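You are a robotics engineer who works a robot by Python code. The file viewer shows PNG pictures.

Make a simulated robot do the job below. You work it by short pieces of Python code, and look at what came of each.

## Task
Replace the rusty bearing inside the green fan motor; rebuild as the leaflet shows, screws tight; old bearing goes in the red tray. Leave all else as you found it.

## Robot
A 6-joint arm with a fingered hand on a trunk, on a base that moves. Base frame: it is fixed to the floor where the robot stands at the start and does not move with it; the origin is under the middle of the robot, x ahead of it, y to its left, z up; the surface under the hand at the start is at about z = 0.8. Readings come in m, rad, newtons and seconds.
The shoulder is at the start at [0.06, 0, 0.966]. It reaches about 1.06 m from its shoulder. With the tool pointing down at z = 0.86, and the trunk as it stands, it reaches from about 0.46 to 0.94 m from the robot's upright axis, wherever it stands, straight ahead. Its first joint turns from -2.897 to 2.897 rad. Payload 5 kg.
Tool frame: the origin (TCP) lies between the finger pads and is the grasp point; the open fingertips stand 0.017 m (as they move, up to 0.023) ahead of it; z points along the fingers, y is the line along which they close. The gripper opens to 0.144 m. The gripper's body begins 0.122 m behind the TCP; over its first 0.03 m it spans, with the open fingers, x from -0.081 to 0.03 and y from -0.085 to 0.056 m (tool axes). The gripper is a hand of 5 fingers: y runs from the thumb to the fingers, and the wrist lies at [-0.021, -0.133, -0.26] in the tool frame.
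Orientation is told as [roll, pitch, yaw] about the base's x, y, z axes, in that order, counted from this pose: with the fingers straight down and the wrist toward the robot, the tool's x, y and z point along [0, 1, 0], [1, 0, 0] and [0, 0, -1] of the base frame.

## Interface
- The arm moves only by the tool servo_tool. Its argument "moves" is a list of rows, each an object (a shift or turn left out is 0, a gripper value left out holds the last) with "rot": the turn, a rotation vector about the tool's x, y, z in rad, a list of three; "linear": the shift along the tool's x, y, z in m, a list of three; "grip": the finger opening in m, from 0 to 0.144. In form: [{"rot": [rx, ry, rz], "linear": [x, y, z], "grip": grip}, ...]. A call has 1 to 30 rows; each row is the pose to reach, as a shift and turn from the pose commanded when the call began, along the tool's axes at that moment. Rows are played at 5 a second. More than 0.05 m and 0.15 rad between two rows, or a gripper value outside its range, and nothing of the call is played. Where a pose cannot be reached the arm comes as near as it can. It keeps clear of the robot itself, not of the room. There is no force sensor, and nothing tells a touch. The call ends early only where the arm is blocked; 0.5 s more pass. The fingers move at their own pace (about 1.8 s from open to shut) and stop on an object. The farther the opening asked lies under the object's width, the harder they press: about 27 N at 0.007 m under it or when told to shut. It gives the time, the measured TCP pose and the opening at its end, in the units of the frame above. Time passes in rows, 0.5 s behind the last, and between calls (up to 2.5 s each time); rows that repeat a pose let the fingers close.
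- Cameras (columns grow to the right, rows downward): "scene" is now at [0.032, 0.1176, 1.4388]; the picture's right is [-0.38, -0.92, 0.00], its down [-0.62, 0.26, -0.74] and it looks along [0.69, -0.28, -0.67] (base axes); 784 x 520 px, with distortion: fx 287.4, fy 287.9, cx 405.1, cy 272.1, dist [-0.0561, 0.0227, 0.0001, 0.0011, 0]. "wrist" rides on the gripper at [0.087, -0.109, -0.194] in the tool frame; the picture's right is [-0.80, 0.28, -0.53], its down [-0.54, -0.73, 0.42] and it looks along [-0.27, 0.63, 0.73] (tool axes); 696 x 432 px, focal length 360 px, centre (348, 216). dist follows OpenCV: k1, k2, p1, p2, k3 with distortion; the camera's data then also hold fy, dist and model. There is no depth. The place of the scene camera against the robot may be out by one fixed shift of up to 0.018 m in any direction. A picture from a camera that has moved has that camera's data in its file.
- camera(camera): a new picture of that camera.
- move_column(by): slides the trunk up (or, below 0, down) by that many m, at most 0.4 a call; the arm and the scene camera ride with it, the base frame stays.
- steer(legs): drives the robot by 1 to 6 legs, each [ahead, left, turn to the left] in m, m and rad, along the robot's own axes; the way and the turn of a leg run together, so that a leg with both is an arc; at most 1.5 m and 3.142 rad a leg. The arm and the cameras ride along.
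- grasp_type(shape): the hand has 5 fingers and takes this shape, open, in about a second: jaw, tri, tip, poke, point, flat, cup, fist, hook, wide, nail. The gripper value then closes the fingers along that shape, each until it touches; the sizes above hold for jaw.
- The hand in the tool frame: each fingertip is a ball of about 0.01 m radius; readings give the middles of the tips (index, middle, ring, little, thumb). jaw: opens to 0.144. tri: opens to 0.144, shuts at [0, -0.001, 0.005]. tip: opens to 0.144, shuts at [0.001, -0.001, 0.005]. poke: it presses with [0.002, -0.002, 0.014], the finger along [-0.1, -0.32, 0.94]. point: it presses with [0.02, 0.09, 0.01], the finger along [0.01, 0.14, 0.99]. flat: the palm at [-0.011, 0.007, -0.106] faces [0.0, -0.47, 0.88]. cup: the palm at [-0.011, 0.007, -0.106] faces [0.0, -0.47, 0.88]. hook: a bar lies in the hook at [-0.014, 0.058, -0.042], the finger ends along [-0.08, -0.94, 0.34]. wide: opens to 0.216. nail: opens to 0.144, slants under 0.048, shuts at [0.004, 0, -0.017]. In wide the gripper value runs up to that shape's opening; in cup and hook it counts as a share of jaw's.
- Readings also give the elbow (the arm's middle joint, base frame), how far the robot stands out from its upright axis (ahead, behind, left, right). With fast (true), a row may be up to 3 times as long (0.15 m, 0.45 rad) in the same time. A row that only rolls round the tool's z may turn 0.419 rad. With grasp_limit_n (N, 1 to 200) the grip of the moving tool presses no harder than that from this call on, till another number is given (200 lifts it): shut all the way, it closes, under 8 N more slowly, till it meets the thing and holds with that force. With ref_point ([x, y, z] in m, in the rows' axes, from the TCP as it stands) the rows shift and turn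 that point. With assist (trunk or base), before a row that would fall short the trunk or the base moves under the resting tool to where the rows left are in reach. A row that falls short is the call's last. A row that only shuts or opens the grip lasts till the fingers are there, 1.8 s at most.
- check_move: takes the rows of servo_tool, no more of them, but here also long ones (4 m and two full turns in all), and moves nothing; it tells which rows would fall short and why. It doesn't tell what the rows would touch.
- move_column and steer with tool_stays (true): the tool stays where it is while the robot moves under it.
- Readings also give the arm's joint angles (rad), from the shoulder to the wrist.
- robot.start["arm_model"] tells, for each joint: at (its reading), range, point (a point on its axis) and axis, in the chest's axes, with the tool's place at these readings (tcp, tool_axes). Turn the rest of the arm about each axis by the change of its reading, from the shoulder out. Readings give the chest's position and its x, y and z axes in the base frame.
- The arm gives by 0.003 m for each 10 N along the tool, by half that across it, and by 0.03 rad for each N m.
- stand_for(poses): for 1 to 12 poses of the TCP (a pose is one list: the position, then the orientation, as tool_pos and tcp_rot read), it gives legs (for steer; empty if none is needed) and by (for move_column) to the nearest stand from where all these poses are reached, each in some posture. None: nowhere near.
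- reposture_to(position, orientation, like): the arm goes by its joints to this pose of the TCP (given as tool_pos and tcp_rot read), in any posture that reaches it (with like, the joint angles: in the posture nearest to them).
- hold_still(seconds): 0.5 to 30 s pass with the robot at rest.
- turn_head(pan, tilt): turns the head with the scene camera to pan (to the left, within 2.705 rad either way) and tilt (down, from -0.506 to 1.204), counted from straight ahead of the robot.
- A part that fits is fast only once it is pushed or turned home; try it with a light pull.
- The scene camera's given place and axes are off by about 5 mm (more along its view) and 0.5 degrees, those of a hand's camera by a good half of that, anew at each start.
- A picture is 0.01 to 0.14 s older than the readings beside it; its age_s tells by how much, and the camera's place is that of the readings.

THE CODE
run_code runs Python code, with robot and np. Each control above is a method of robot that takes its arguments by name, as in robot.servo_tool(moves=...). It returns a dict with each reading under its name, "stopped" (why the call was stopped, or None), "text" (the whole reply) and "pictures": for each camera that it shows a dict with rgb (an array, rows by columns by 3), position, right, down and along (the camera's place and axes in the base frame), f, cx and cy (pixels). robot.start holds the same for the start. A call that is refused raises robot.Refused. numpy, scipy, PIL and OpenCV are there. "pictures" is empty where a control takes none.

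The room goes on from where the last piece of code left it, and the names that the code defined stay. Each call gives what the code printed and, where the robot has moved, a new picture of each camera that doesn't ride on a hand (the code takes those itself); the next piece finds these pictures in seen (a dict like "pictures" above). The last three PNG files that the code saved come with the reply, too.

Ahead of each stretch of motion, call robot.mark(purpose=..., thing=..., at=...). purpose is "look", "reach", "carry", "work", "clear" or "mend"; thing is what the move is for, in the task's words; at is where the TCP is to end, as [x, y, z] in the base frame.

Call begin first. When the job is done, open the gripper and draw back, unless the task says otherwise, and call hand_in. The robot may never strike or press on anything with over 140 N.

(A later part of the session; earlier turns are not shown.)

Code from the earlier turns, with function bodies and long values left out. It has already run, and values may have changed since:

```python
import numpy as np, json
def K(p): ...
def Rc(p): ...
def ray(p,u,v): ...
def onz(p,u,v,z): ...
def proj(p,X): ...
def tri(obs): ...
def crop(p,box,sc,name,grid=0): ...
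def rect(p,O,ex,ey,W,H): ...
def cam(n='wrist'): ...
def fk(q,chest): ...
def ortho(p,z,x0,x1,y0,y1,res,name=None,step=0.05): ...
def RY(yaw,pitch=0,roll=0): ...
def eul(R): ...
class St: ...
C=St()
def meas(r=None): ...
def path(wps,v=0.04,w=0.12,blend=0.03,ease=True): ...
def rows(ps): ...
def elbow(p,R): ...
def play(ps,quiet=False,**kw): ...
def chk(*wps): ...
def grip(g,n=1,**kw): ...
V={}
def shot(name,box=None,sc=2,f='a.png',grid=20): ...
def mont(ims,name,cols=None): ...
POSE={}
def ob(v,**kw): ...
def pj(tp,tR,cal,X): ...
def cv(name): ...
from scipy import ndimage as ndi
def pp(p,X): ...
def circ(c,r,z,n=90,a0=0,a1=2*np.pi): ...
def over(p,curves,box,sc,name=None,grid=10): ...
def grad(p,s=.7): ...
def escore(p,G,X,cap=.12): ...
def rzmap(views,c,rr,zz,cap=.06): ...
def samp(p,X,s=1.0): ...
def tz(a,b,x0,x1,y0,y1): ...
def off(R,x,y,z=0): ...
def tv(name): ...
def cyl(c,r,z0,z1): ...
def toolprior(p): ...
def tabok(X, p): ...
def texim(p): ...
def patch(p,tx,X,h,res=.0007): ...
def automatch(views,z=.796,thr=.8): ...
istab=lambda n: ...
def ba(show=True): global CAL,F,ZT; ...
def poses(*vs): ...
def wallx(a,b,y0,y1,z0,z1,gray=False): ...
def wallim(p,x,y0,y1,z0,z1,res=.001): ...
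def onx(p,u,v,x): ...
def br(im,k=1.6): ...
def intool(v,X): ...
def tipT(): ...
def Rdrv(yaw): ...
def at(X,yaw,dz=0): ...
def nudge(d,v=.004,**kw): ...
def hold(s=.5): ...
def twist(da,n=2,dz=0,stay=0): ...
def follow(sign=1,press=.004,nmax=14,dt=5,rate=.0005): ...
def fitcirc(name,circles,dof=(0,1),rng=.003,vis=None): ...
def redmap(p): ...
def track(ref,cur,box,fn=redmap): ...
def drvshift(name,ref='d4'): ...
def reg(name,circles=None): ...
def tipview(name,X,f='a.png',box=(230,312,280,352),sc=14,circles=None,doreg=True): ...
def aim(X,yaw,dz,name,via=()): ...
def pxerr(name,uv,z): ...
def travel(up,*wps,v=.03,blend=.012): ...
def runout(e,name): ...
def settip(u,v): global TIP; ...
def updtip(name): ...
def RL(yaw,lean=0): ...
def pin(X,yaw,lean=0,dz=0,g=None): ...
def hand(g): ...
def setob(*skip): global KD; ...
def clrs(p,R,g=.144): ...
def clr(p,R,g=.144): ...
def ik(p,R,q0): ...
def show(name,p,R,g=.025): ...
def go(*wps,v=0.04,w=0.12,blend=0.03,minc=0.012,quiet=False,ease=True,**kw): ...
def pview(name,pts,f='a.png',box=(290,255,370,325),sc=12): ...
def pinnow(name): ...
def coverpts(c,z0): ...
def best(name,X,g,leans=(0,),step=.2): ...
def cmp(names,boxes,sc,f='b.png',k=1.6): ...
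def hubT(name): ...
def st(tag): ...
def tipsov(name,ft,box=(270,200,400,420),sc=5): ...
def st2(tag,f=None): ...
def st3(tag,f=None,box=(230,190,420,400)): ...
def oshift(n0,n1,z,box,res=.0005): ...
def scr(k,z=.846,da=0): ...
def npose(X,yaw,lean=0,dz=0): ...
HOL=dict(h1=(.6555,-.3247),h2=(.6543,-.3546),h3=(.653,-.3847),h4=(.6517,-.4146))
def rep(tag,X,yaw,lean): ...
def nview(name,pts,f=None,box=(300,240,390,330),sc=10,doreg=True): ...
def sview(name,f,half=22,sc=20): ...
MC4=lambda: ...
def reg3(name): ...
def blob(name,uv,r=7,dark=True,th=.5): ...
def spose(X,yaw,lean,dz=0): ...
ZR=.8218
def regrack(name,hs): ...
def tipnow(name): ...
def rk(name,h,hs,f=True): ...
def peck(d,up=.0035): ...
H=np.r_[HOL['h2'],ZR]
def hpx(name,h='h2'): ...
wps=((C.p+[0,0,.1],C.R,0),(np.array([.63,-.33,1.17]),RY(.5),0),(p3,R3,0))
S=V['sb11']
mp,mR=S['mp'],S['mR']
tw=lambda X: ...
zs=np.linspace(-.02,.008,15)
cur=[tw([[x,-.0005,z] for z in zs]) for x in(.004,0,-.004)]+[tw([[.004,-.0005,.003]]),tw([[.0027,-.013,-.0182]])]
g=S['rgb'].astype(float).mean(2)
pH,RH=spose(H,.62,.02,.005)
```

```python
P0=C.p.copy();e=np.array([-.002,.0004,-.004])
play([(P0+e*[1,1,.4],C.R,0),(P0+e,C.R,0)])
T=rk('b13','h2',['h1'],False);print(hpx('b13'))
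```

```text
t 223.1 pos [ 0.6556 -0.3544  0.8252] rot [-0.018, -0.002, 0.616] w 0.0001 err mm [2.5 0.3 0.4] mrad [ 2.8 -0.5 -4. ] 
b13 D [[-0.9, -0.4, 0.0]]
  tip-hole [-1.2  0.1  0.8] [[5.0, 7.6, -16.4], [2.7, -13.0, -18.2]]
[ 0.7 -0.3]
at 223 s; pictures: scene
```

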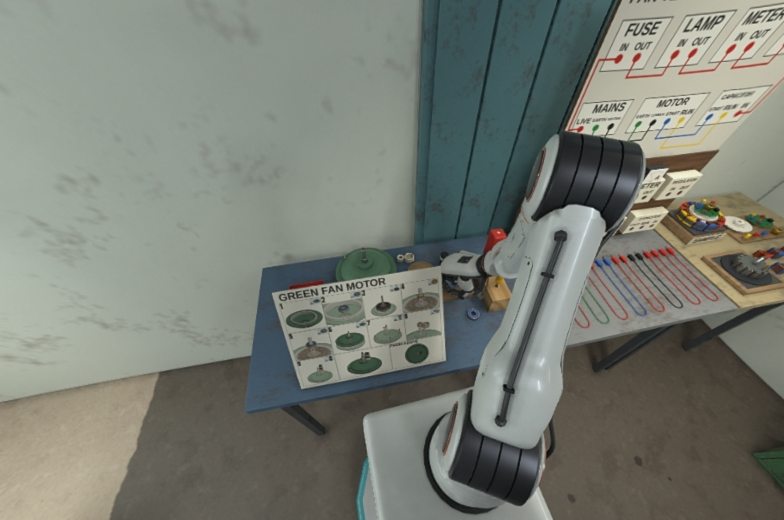

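```python
P0=C.p+[.0005,0,0]
play([(P0+[0,0,z],C.R,0) for z in(-.002,-.004,-.006)])
T=rk('b14','h2',['h1'],False);print(hpx('b14'))
```

```text
t 224.0 pos [ 0.6549 -0.355   0.8198] rot [-0.018, -0.002, 0.616] w 0.0001 err mm [ 1.3 -0.3  1. ] mrad [ 2.8 -0.5 -4. ] 
b14 D [[0.5, -0.0, 0.0]]
  tip-hole [-0.6  0.  -4.3] [[5.0, 7.6, -16.4], [2.7, -13.0, -18.2]]
[ 4.2 -2.1]
at 224 s; pictures: scene
```

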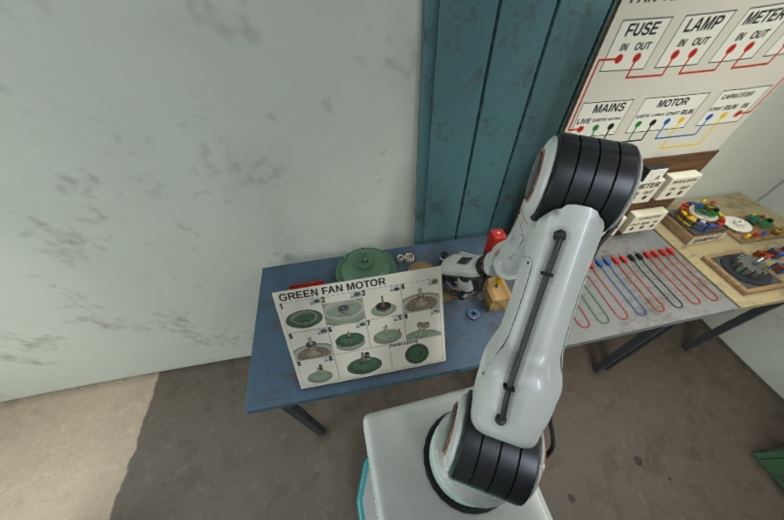

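```python
P0=C.p+[.0003,0,-.0015]
play([(P0,C.R,0),(P0,C.R,.018)])
robot.mark(purpose='clear',thing='screw (far right)',at=(P0+[0,0,.03]).tolist())
T=rk('b15','h2',['h1'],True)
play([(P0+[0,0,z],C.R,.02) for z in(.006,.016,.03)])
T=rk('b16','h2',['h1'],True)
```

```text
t 225.3 pos [ 0.6542 -0.3548  0.8182] rot [-0.02, 0.0, 0.618] w 0.0183 err mm [ 0.3 -0.1  0.9] mrad [ 0. -0. -2.] 
b15 D [[-0.1, -0.6, 0.0]]
  tip-hole [-1.4  0.  -4.9] [[4.6, 20.4, -15.9], [2.9, -20.0, -18.5]]
t 226.3 pos [ 0.6532 -0.3544  0.8476] rot [-0.024, -0.002, 0.617] w 0.0196 err mm [-0.7  0.3  0.3] mrad [-2.1 -3.9 -3. ] 
b16 D [[1.0, -0.3, 0.0]]
  tip-hole [-0.9  0.1 25.2] [[4.2, 21.2, -15.4], [2.2, -21.7, -18.4]]
at 226 s; pictures: scene, b15.png, b16.png
```

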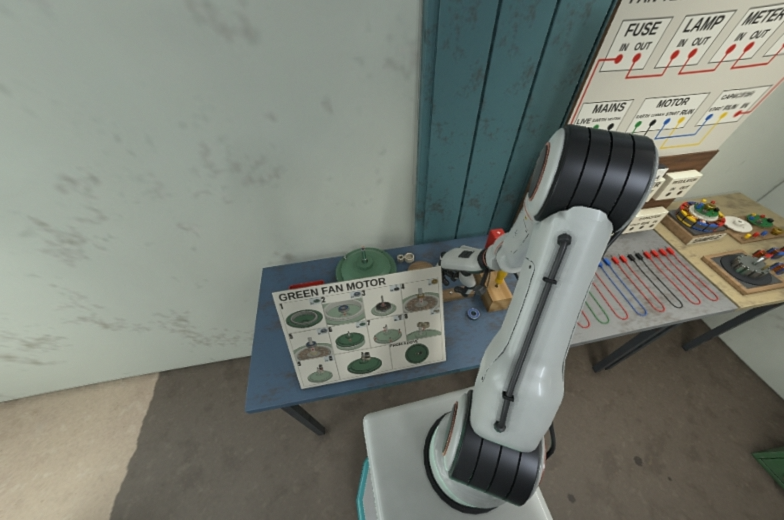

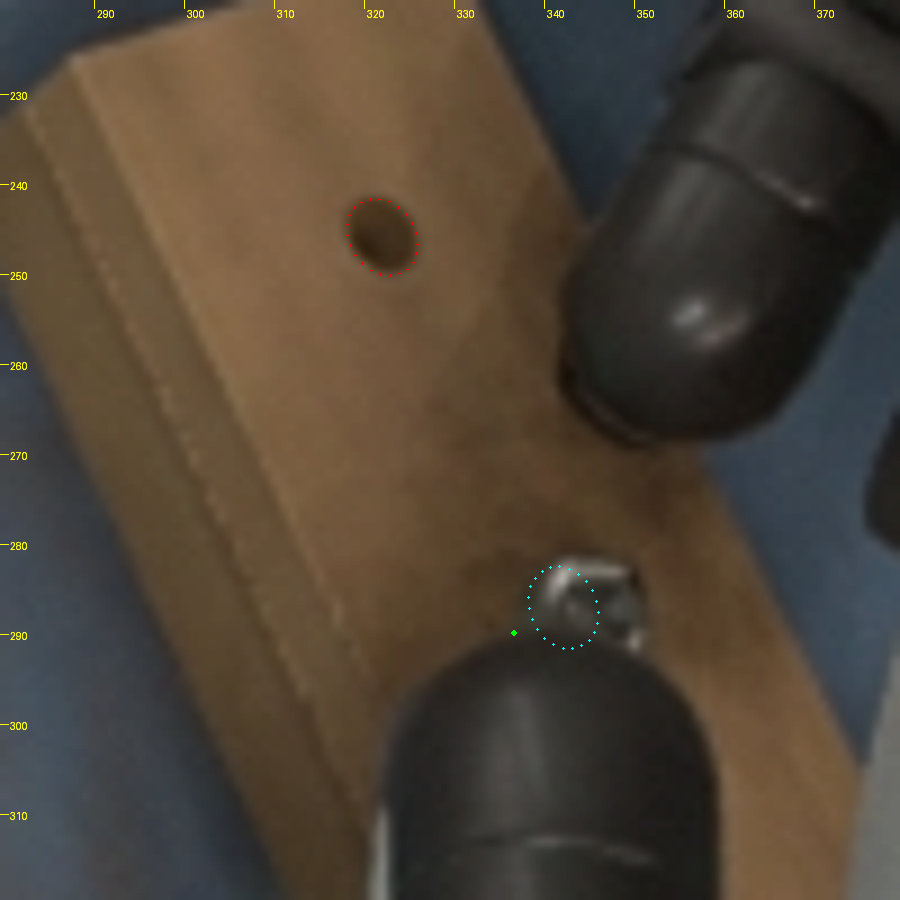

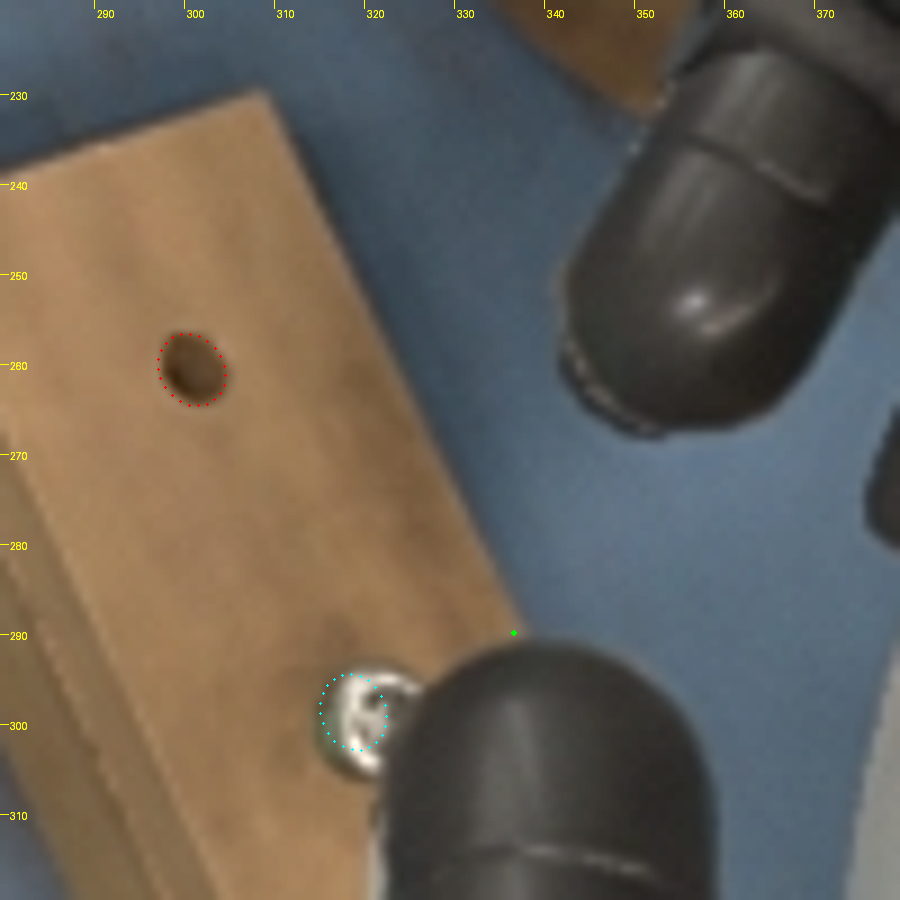

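```python
def ont(name,u,v,z):
    p=tv(name);d=Rc(p)@np.array([(u-p['cx'])/p['f'],(v-p['cy'])/p['f'],1]);o=np.array(p['position']);return o+d*(z-o[2])/d[2]
for tag,uv in(('open idx L',(342,261)),('open idx mid',(346,267)),('open idx R',(353,270)),('open th corner',(322.5,298)),('shut idx',(334,277)),('shut th corner',(328,285))):
    print(tag,[(ont('a1',*uv,z)*1000).round(1)[:2] for z in(-.004,-.007,-.01)])
t=np.linspace(0,1,9)[:,None]
ims=[]
for n,yi,yt in(('b16',.012,-.012),('a0',.0105,-.013),('b11',.003,-.0035)):
    cur=[np.array([0,y,-.005])+t*[.008,0,0] for y in(yi,yt)]
    ims.append(br(over(tv(n),cur,(314,252,364,304),9,None,5),2.0))
mont(ims,'nails.png')
```

```text
open idx L [array([ 6.8, 16.9]), array([ 8. , 14.9]), array([ 9.2, 12.9])]
open idx mid [array([ 2.6, 14.6]), array([ 3.9, 12.6]), array([ 5.2, 10.6])]
open idx R [array([-3. , 15.5]), array([-1.6, 13.5]), array([-0.2, 11.6])]
open th corner [array([ 10.5, -13.7]), array([ 11.7, -15.2]), array([ 12.8, -16.7])]
shut idx [array([8.2, 3.2]), array([9.4, 1.4]), array([10.6, -0.4])]
shut th corner [array([10.1, -4. ]), array([11.3, -5.7]), array([12.5, -7.4])]
at 226 s; pictures: nails.png
```

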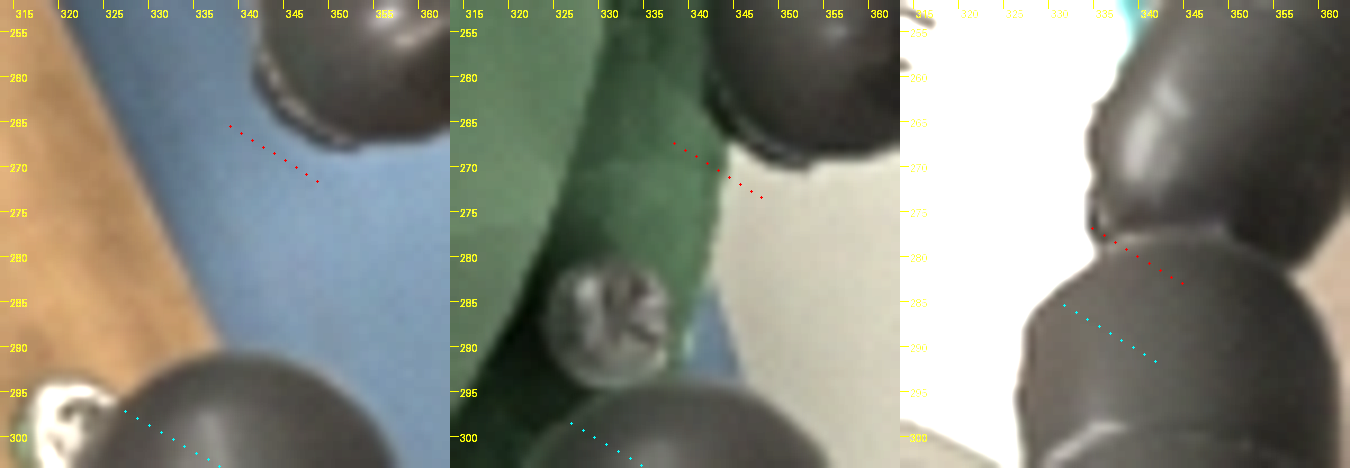

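```python
NP=np.array([.0048,-.0005,-.004])
def nview(name,X,f=True):
    shot(name,f=None);D=reg3(name);p=cv(name);N=p['tp']+p['tR']@NP
    print(name,'D',(D*1000).round(1),'nail-screw',((N-X)*1000).round(1),'ft',(np.array(C.last['fingertips'])[[0,4]]*1000).round(1).tolist())
    if f: br(over(p,[circ(X[:2],.004,X[2]+.009,24),circ(X[:2],.004,X[2]+.0045,24),N],(305,250,375,320),12,None,10),1.7).save(name+'.png')
    return N
def jq(wps):
    q=np.array(C.last['joint angles']);out=[]
    for p,R,g in path(wps,.04,.12,.04,True): q=ik(p,R,q);out.append(q)
    out=np.array(out);print('n',len(out),'max step',np.abs(np.diff(out,axis=0)).max(0).round(2),'min q6',out[:,5].min().round(2),'end',out[-1].round(2))
X=scr('FL',.837);pH,RH=npose(X,-.81,.04,.014)
wps=((C.p+[.01,.005,.07],C.R,.02),(np.array([.76,-.22,1.06]),RY(.3),.02),(np.array([.85,-.08,1.04]),RY(-.55),.02),(pH+[0,0,.12],RH,.02),(pH+[0,0,.03],RH,.02),(pH,RH,.02))
setob('coverP','rack');jq(wps);chk(*wps)
```

```text
n 21 max step [0.08 0.13 0.   0.13 0.34 0.13 0.47] min q6 0.39 end [-0.41  0.96  0.    1.31 -1.13  1.01  1.51]
clear 0.014 every row is in reach
fingertips at the last pose, as now bent (base frame): [[0.897, -0.041, 0.864], [0.869, -0.031, 0.916], [0.849, -0.043, 0.928], [0.836, -0.053, 0.937], [0.867, -0.011, 0.866]]
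at 226 s; pictures: scene
```

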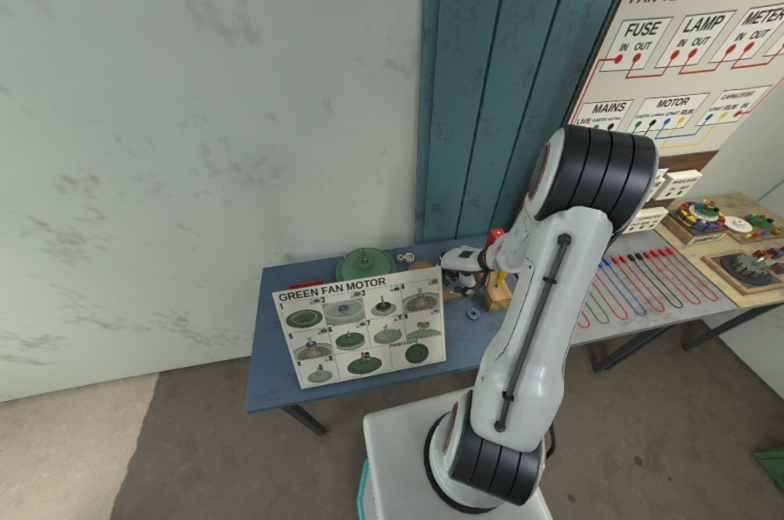

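```python
robot.mark(purpose='reach',thing='screw (far left)',at=npose(X,-.81,.04)[0].tolist())
go(*wps,v=.035,w=.09,blend=.04,minc=.01)
N=nview('e0',X)
br(crop(V['e0'],(0,0,696,432),2,None,50),1.3).save('e0f.png')
```

```text
t 232.4 pos [ 0.8818 -0.0292  0.8475] rot [-0.043, 0.002, -0.815] w 0.0196 err mm [ 2.7 -1.2  0.3] mrad [-0.6  3.6 -5. ] 
e0 D [0. 0. 0.] nail-screw [ 2.3 -2.  14.3] ft [[4.2, 21.2, -15.4], [2.2, -21.7, -18.4]]
at 232 s; pictures: scene, e0.png, e0f.png
```

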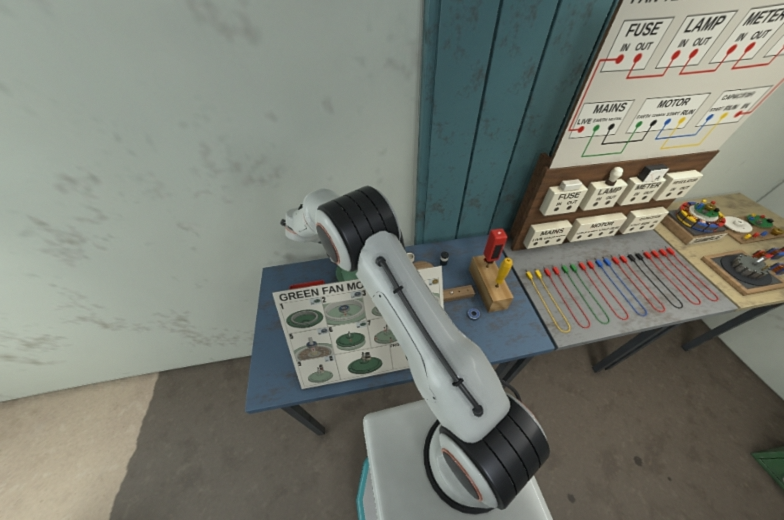

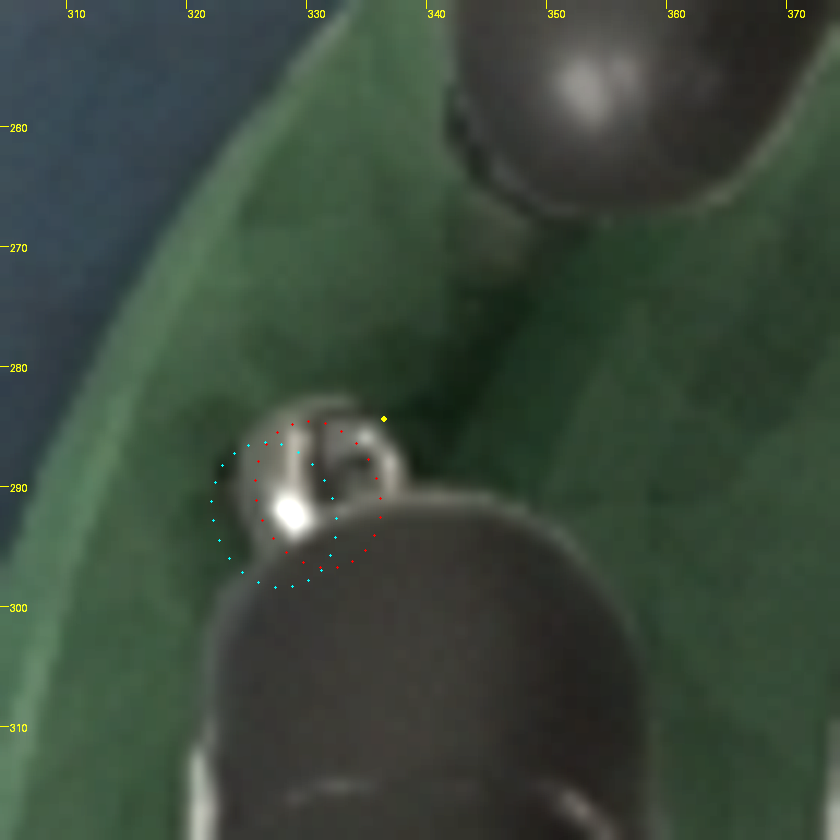

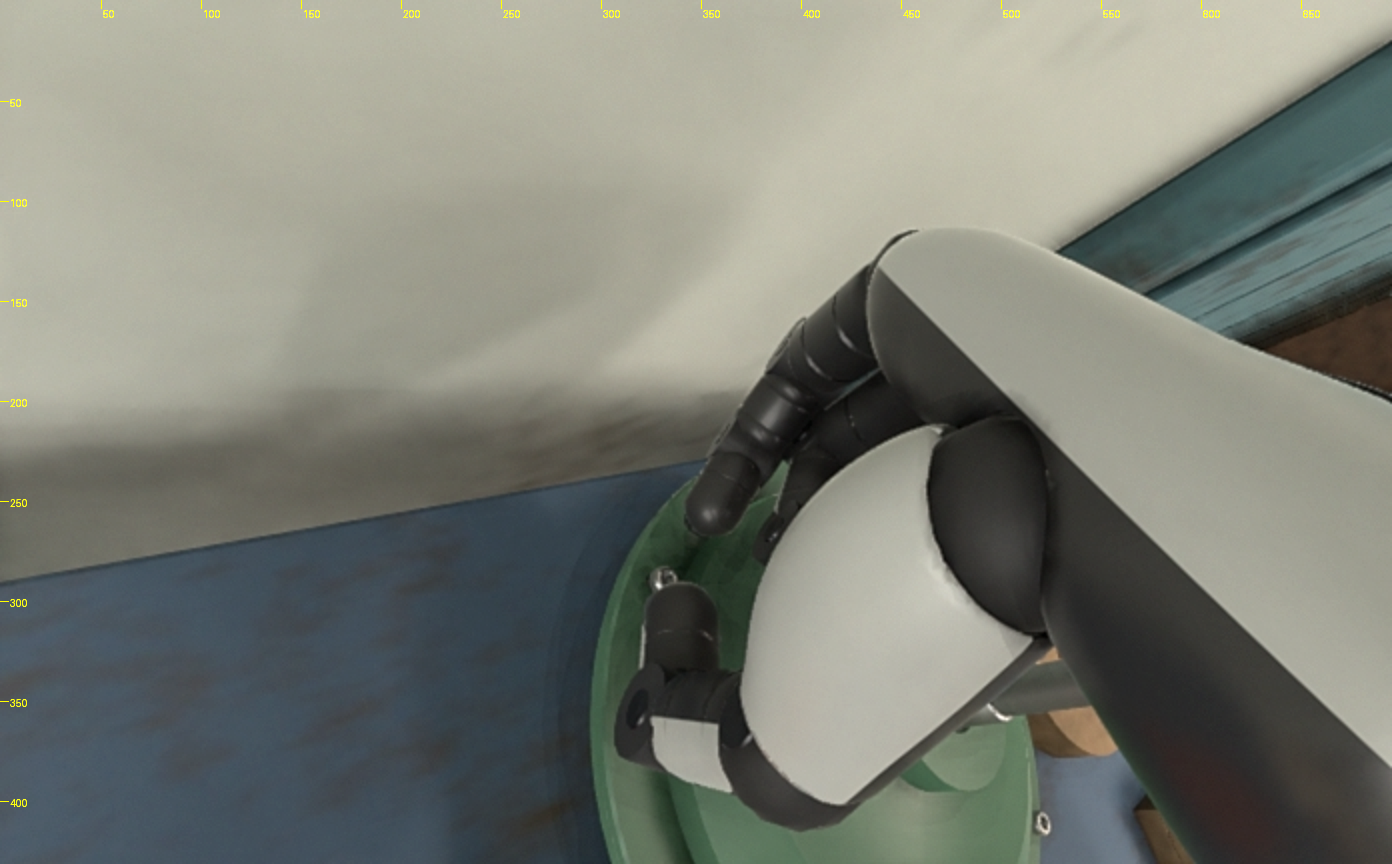

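```python
def headerr(name,uv,zh=.846,zs=.837):
    p=cv(name);Xh=onz(p,*uv,zh);N=p['tp']+p['tR']@NP
    e=np.r_[Xh[:2],zs]-N;print('head',Xh.round(4),'move',(e*1000).round(1));return e
def aimview(name,uv=None,zs=.837,hh=.009,X=None):
    p=cv(name);N=p['tp']+p['tR']@NP;cur=[circ(N[:2],.004,zs+hh,24),circ(N[:2],.004,zs+hh-.0045,24),N]
    br(over(p,cur,(310,255,370,315),14,None,5),1.8).save(name+'.png')
e=headerr('e0',(332.8,288.8))
P0=C.p.copy()
play([(P0+e*[1,1,t],C.R,.02) for t in(.25,.6,.9,.95)])
shot('e1',f=None);aimview('e1');p=cv('e1');print(p['tp']+p['tR']@NP)
```

```text
head [ 0.8831 -0.0261  0.846 ] move [ -1.5   0.1 -14.3]
t 233.3 pos [ 0.8778 -0.0279  0.8354] rot [-0.038, 0.002, -0.813] w 0.0199 err mm [0.3 0.  1.8] mrad [ 2.8 -0.1 -3. ] 
[ 0.8807 -0.0246  0.8387]
at 233 s; pictures: scene, e1.png
```

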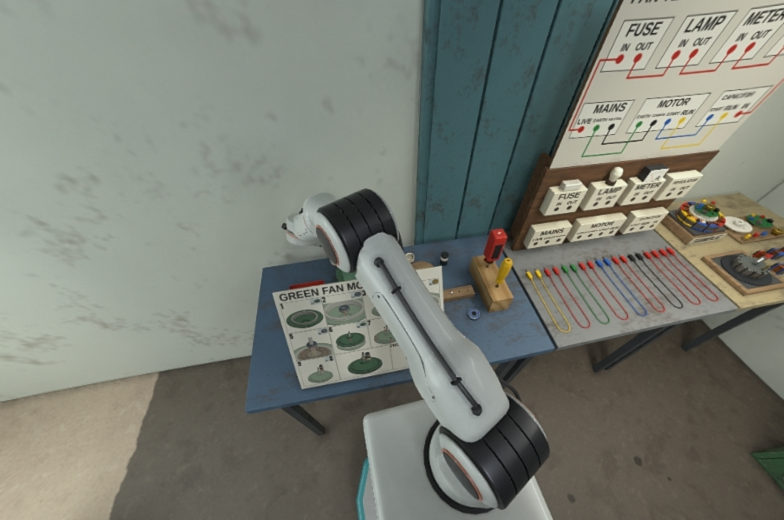

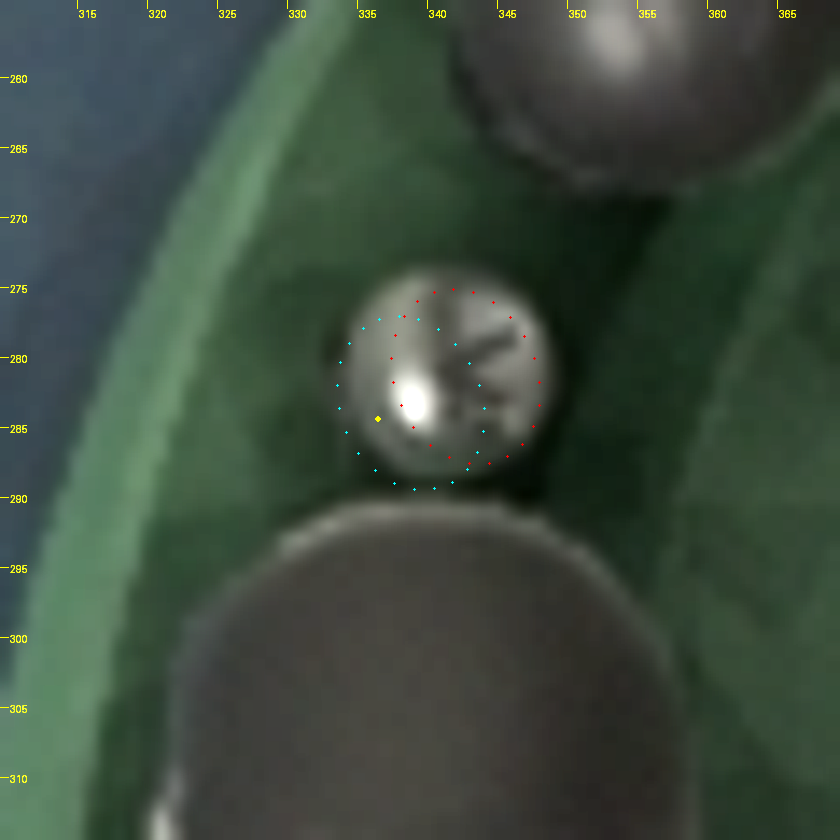

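```python
def pxmove(name,uv,zs=.837,hh=.00675):
    p=cv(name);N=p['tp']+p['tR']@NP;Xh=onz(p,*uv,zs+hh);e=np.r_[Xh[:2]-N[:2],zs-N[2]];print('move',(e*1000).round(1));return e
e=pxmove('e1',(341.6,281.1))
P0=C.p+e+[0,0,-.0005]
play([(P0,C.R,.02),(P0,C.R,.016)],grasp_limit_n=5)
shot('e2',f=None);aimview('e2')
r=grip(0);r=grip(0);print(r['fingertips'])
shot('e3',f=None);aimview('e3')
```

```text
move [ 0.6 -0.9 -1.7]
t 234.2 pos [ 0.8784 -0.0294  0.8328] rot [-0.039, 0.002, -0.815] w 0.0171 err mm [ 0.3 -0.6  1.3] mrad [ 2.1  0.6 -5. ] 
t 234.9 pos [ 0.8783 -0.0294  0.8329] rot [-0.038, 0.001, -0.814] w 0.0126 err mm [ 0.2 -0.6  1.4] mrad [ 2.1 -0.8 -4. ] 
t 235.6 pos [ 0.8783 -0.0294  0.8329] rot [-0.038, 0.001, -0.814] w 0.0093 err mm [ 0.2 -0.6  1.4] mrad [ 2.1 -0.8 -4. ] 
[[0.0052, 0.0134, -0.0171], [-0.0117, -0.0037, -0.0792], [-0.0352, -0.0077, -0.0887], [-0.0521, -0.0097, -0.0968], [0.0036, -0.0134, -0.0188]]
at 236 s; pictures: scene, e2.png, e3.png
```

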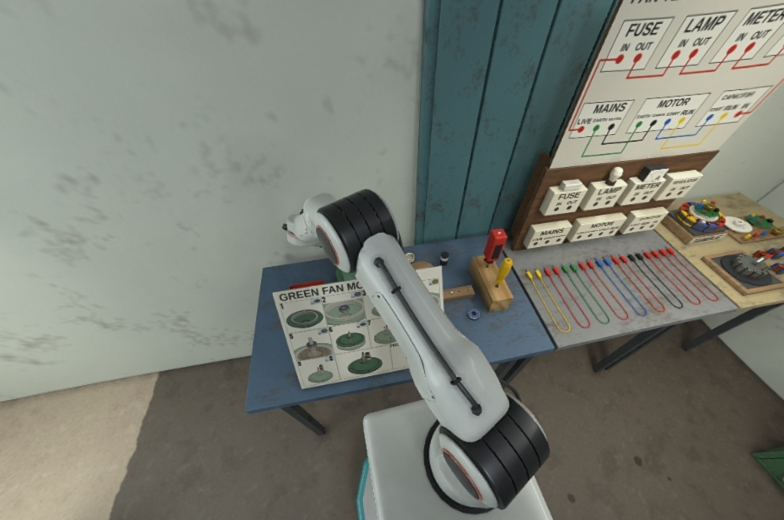

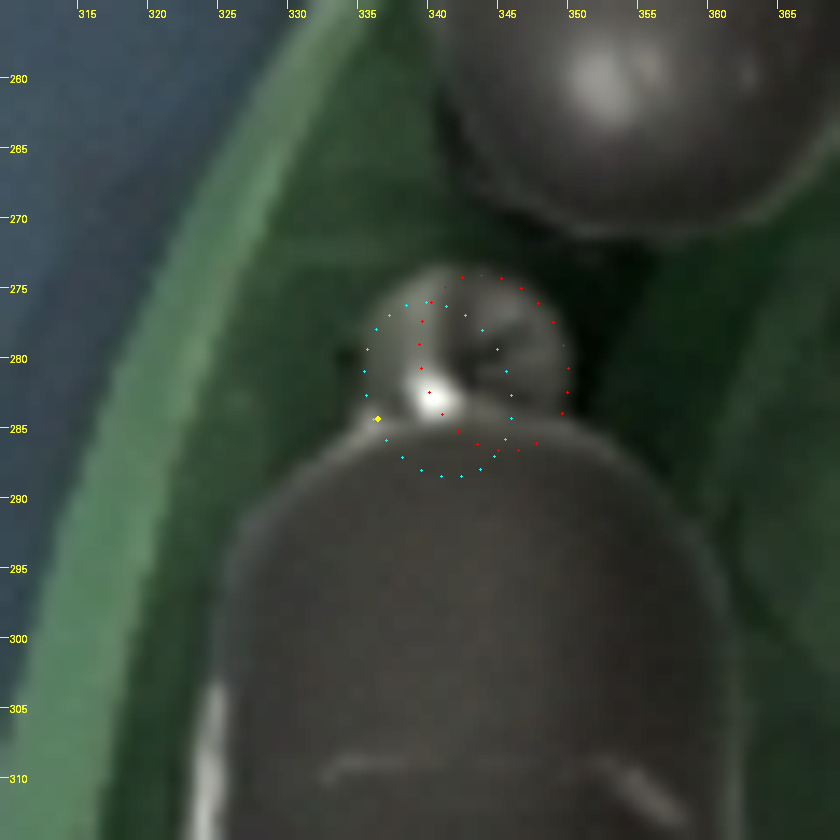

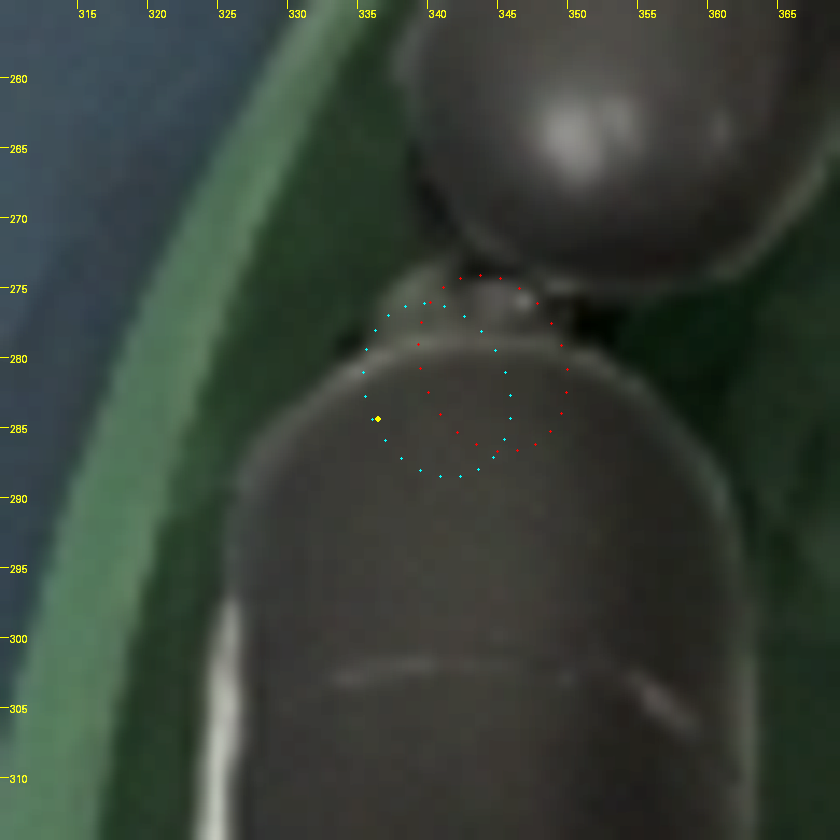

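```python
r=grip(0);print(r['fingertips'])
shot('e4',f=None)
P0=C.p.copy()
robot.mark(purpose='carry',thing='screw (far left)',at=(P0+[0,0,.028]).tolist())
r=play([(P0+[0,0,z],C.R,0) for z in(.004,.010,.018,.026)]);print(r['fingertips'])
shot('e5',f=None)
mont([br(crop(V[n],(315,260,360,305),14,None,5),2) for n in('e4','e5')],'e45.png')
```

```text
t 235.9 pos [ 0.8782 -0.0294  0.8329] rot [-0.038, 0.001, -0.814] w 0.0084 err mm [ 0.1 -0.6  1.4] mrad [ 2.1 -0.8 -4. ] 
[[0.0052, 0.0134, -0.0171], [-0.012, -0.0034, -0.0808], [-0.0345, -0.0066, -0.0898], [-0.0519, -0.0086, -0.0977], [0.0036, -0.0134, -0.0188]]
t 237.2 pos [ 0.878  -0.0293  0.8586] rot [-0.041, 0.002, -0.814] w 0.0026 err mm [-0.1 -0.5  1.1] mrad [ 0.8  2.1 -4. ] 
[[0.0051, 0.0121, -0.0159], [-0.012, -0.0034, -0.0808], [-0.0345, -0.0066, -0.0898], [-0.0519, -0.0086, -0.0977], [0.0033, -0.0106, -0.0186]]
at 237 s; pictures: scene, e45.png
```

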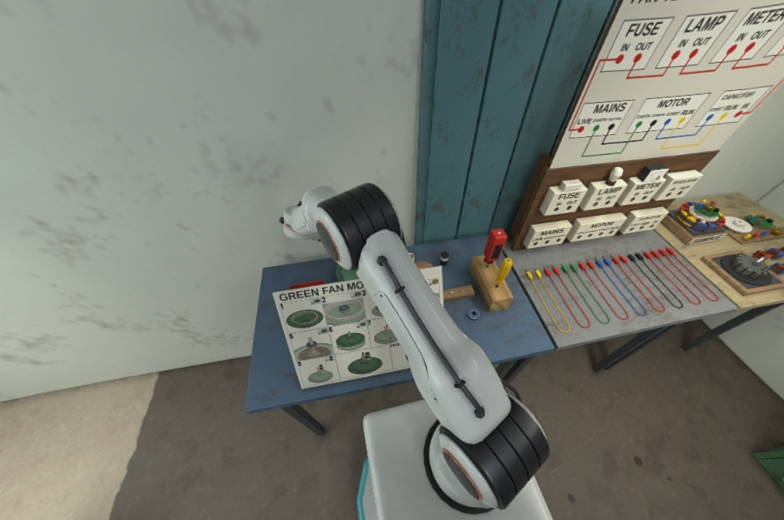

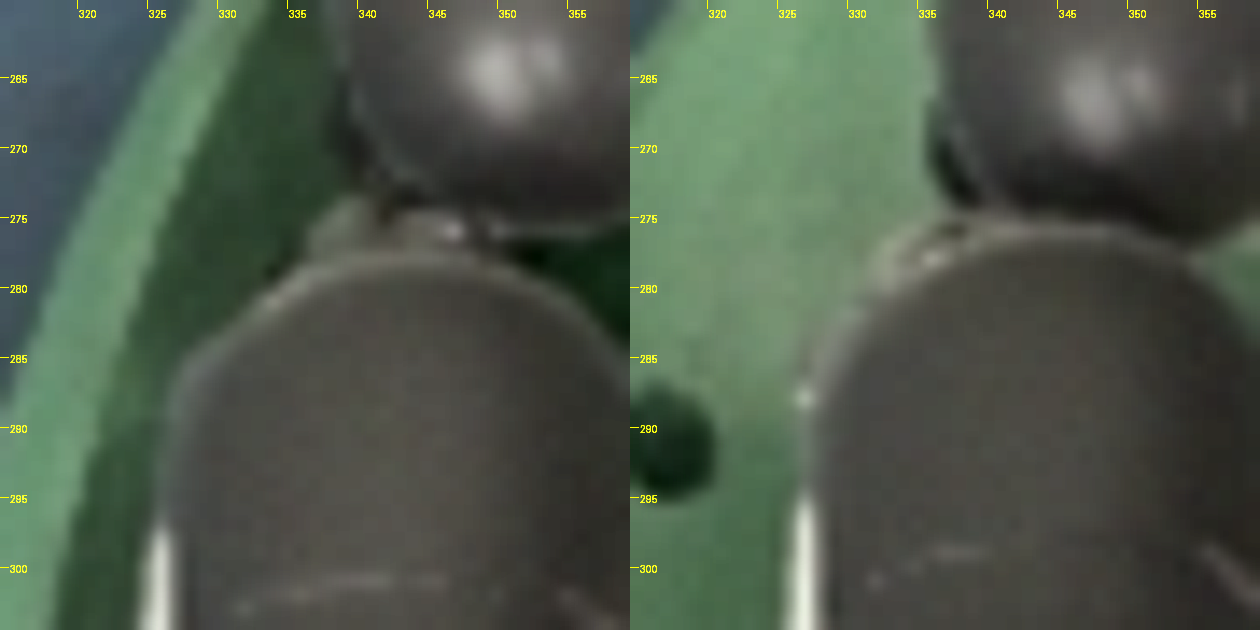

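```python
def smodel(T,ax=(0,0,1)):
    T=np.array(T,float);ax=np.array(ax,float);ax/=np.linalg.norm(ax);a=np.cross([0,1,0],ax);a/=np.linalg.norm(a);b=np.cross(ax,a)
    t=np.linspace(0,2*np.pi,28)[:,None];ring=np.cos(t)*a+np.sin(t)*b
    return [T+.0018*ring,T-ax*.008+.0044*ring,T-ax*.0115+.0044*ring]
shot('e6',f=None)
ims=[br(crop(V['e6'],(320,268,350,298),15,None,5),2)]
for T in([.005,-.0003,.006],[.0055,.0005,.005],[.0045,.001,.007]):
    ims.append(br(over(tv('e6'),smodel(T),(320,268,350,298),15,None,5),2))
mont(ims,'e6.png',2)
```

```text
at 237 s; pictures: e6.png
```

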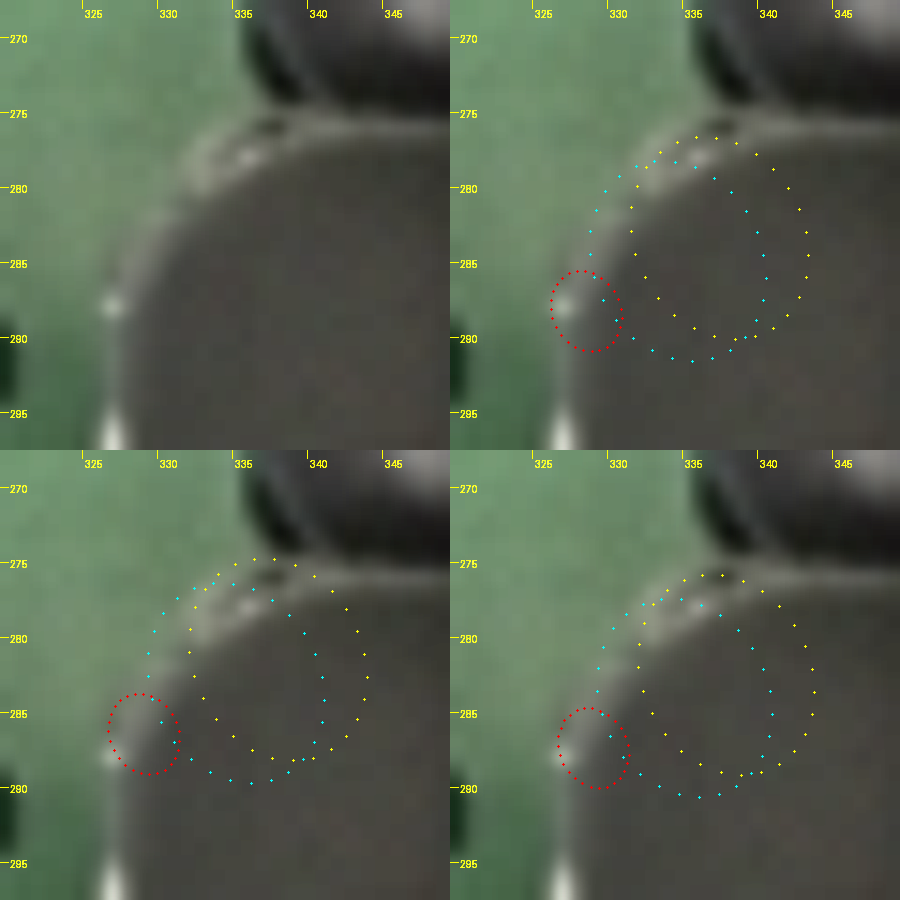

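```python
def ony(u,v,y):
    p=tv('e6');d=Rc(p)@np.array([(u-p['cx'])/p['f'],(v-p['cy'])/p['f'],1]);o=np.array(p['position']);return o+d*(y-o[1])/d[1]
for y in(0,.001,.002): print((ony(337.5,281.8,y)*1000).round(1))
X=scr('FL',.837);pH,RH=None,None
```

```text
[ 5.8  0.  -6.6]
[ 5.1  1.  -4.9]
[ 4.4  2.  -3.2]
at 237 s; pictures: none, as the robot has not moved
```

```python
STIP=np.array([.0051,.001,.0031])
def edgepts(name,A,B,n=30,rng=3.0):
    """sub-pixel edge points near the projected segment A-B"""
    p=cv(name);g=ndi.gaussian_filter(np.log(p['rgb'].astype(float)+8),(.7,.7,0));X=np.linspace(A,B,n);uv=pp(p,X);t=uv[-1]-uv[0];t/=np.linalg.norm(t);nn=np.array([t[1],-t[0]])
    s=np.arange(-rng,rng+.01,.25);out=[]
    for q in uv:
        P=q+s[:,None]*nn;pr=np.stack([ndi.map_coordinates(g[...,k],[P[:,1],P[:,0]],order=1) for k in range(3)],1)
        d=np.linalg.norm(pr[4:]-pr[:-4],axis=1);w=np.clip(d-.6*d.max(),0,None);out.append(q+nn*(w*s[2:-2]).sum()/w.sum())
    return np.array(out)
p=cv('b0');c1=onz(p,275.5,230.5,ZR);c2=onz(p,315.7,221.3,ZR);print(c1,c2)
ux=(c2-c1)/np.linalg.norm(c2-c1);uy=np.array([ux[1],-ux[0],0])
for n in('b0','b1','b12','b16'):
    p=cv(n);E1=np.array([onz(p,*q,ZR) for q in edgepts(n,c1+ux*.004,c2-ux*.004)]);E2=np.array([onz(p,*q,ZR) for q in edgepts(n,c1+uy*.004,c1+uy*.05)])
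    print(n,np.median((E1-c1)@uy*1000).round(2),np.std((E1-c1)@uy*1000).round(2),np.median((E2-c1)@ux*1000).round(2),np.std((E2-c1)@ux*1000).round(2))
H=np.r_[HOL['h1'],ZR];pH,RH=spose(H,.66,.02,.014)
wps=((C.p+[0,0,.11],C.R,0),(np.array([.85,-.08,1.04]),RY(-.55),0),(np.array([.76,-.22,1.06]),RY(.3),0),(pH+[.01,0,.1],RH,0),(pH+[0,0,.02],RH,0),(pH,RH,0))
jq(wps)
robot.mark(purpose='carry',thing='screw (far left)',at=spose(H,.66,.02,-.005)[0].tolist())
go(*wps,v=.035,w=.09,blend=.04,minc=.01)
T=rk('f0','h1',['h1']);mont([br(crop(V[n],(320,268,350,298),15,None,5),2) for n in('e6','f0')],'f0z.png')
```

```text
[ 0.6388 -0.304   0.8218] [ 0.6744 -0.3055  0.8218]
b0 -0.24 0.07 -0.38 0.1
b1 -0.3 0.03 -0.47 0.29
b12 -0.19 0.05 -0.41 0.3
b16 -0.07 0.06 -0.13 0.09
n 21 max step [0.08 0.13 0.   0.13 0.34 0.13 0.47] min q6 0.39 end [ 0.53  0.57  0.    2.11  1.13  0.71 -2.56]
t 243.3 pos [ 0.6582 -0.3301  0.8412] rot [-0.018, 0.003, 0.661] w 0.0011 err mm [ 0.4 -0.8  2.2] mrad [-0.3  3.6  1. ] 
f0 D [[0.4, -0.4, 0.0]]
  tip-hole [ 0.5 -0.4 16.3] [[5.3, 11.5, -15.4], [3.7, -12.1, -17.7]]
at 243 s; pictures: scene, f0.png, f0z.png
```

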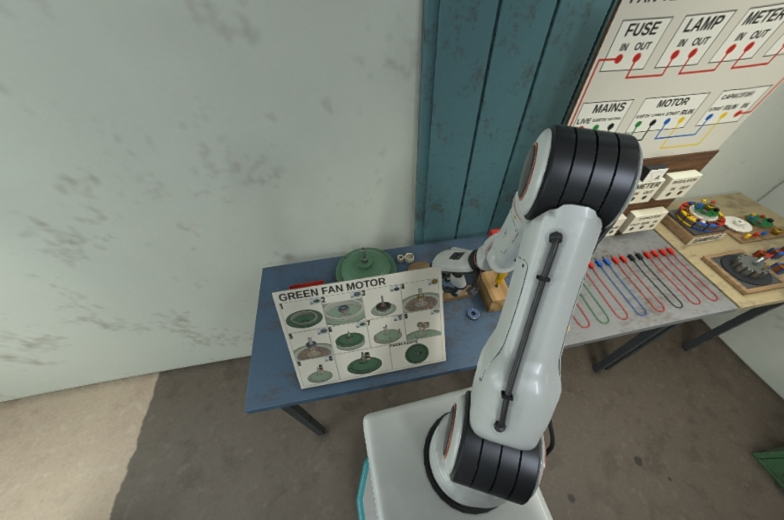

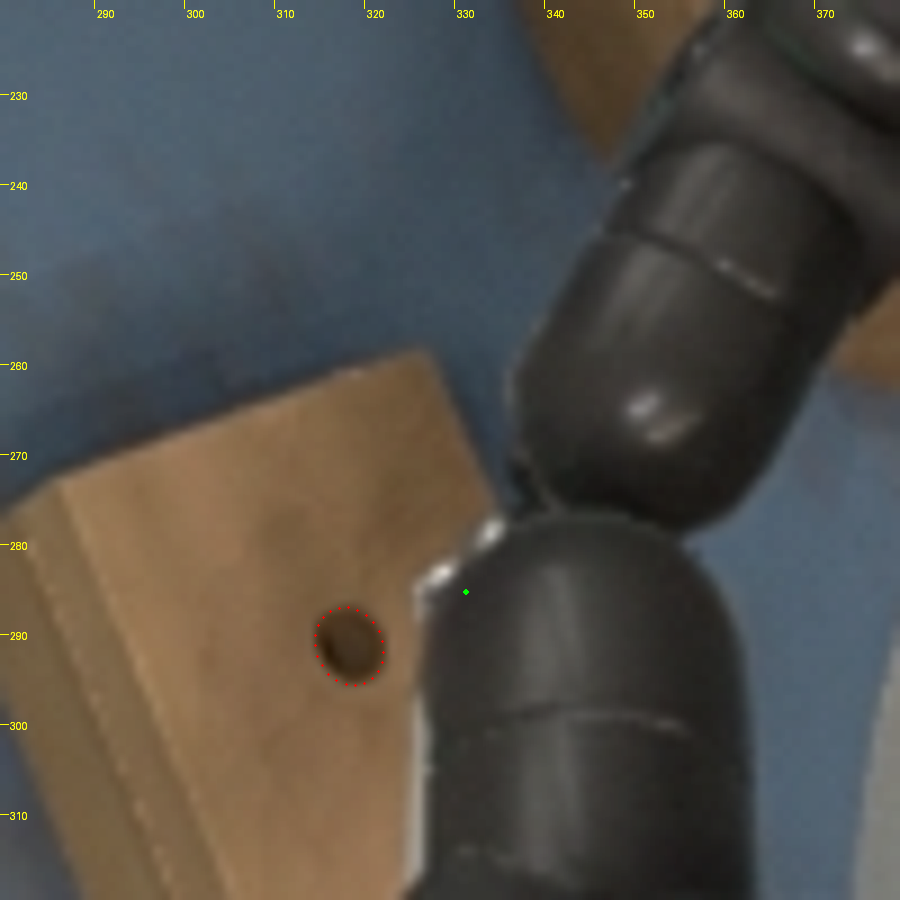

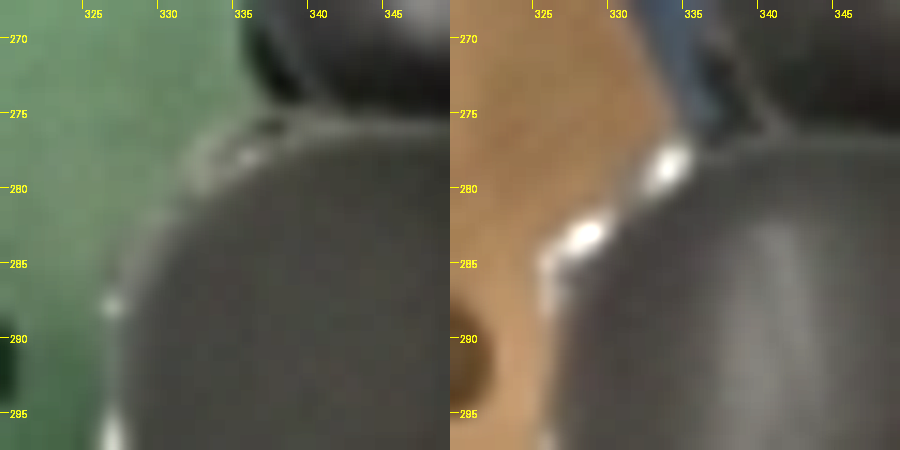

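```python
print([(ony(327.9,286,y)*1000).round(1) for y in(-.001,0,.001)])
def regedge(name,ya=.004,yb=.05):
    POSE.pop(name,None);D=np.zeros(3);tp,tR=toolprior(V[name])[:2]
    for it in range(3):
        POSE[name]=(tp+D,tR);p=cv(name)
        E1=np.array([onz(p,*q,ZR) for q in edgepts(name,c1+ux*.003,c1+ux*.024)]);E2=np.array([onz(p,*q,ZR) for q in edgepts(name,c1+uy*ya,c1+uy*yb)])
        D-=uy*(np.median((E1-c1)@uy)+.0002)+ux*(np.median((E2-c1)@ux)+.00033)
    POSE[name]=(tp+D,tR);print(name,'edge D',(D*1000).round(1));return D
regedge('f0')
STIP=ony(327.9,286,.0002)
def rk2(name,h,f=True,regf=None):
    shot(name,f=None);(regf or regedge)(name);T=tipnow(name);Hh=np.r_[HOL[h],ZR];print('  tip-hole',((T-Hh)*1000).round(1),'hpx',hpx(name,h),(np.array(C.last['fingertips'])[[0,4]]*1000).round(1).tolist())
    if f: br(over(cv(name),[circ(HOL[h],.0029,ZR,24),T],(305,260,355,310),16,None,5),1.8).save(name+'.png')
    return T-Hh
pH,RH=spose(H,.66,.09,.003);pH=pH+[-.0005,.0004,-.002]
go((pH,RH,0),v=.005,w=.03,ease=False)
e=rk2('f1','h1')
```

```text
[array([ 7.4, -1. ,  2.6]), array([6.7, 0. , 4.4]), array([5.9, 1. , 6.2])]
f0 edge D [ 0.4 -0.3  0. ]
t 244.3 pos [ 0.6575 -0.33    0.8301] rot [-0.088, 0.0, 0.659] w 0.0011 err mm [-1.1 -0.8  1.9] mrad [ 1.6  1.2 -1. ] 
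f1 edge D [0.5 0.  0. ]
  tip-hole [-1.8 -0.7  3.1] hpx [-1.1 -0.9] [[5.3, 11.5, -15.4], [3.7, -12.1, -17.7]]
at 244 s; pictures: scene, f1.png
```

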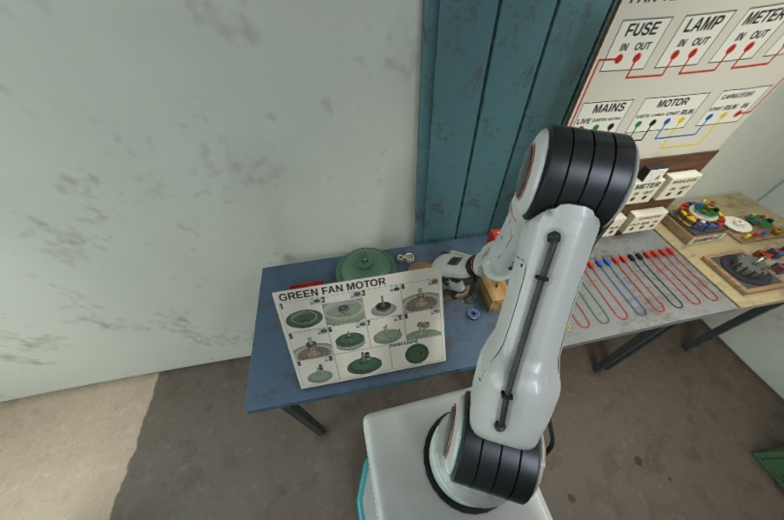

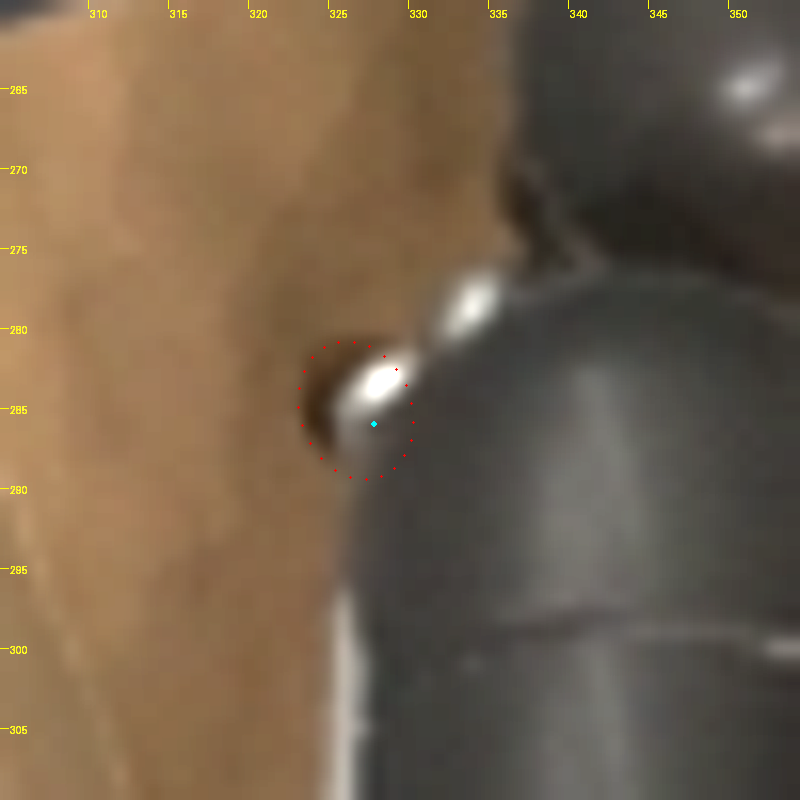

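```python
P0=C.p.copy();d=np.array([.0016,.0007,-.0025])
play([(P0+d*[1,1,.4],C.R,0),(P0+d,C.R,0)])
e=rk2('f2','h1')
```

```text
t 245.0 pos [ 0.6601 -0.3302  0.8283] rot [-0.087, 0.0, 0.661] w 0.0011 err mm [-0.1 -1.7  2.6] mrad [2.4 1.8 1. ] 
f2 edge D [0.5 0.8 0. ]
  tip-hole [0.5 0.4 0.6] hpx [-0.9  1.1] [[5.3, 11.5, -15.4], [3.7, -12.1, -17.7]]
at 245 s; pictures: scene, f2.png
```

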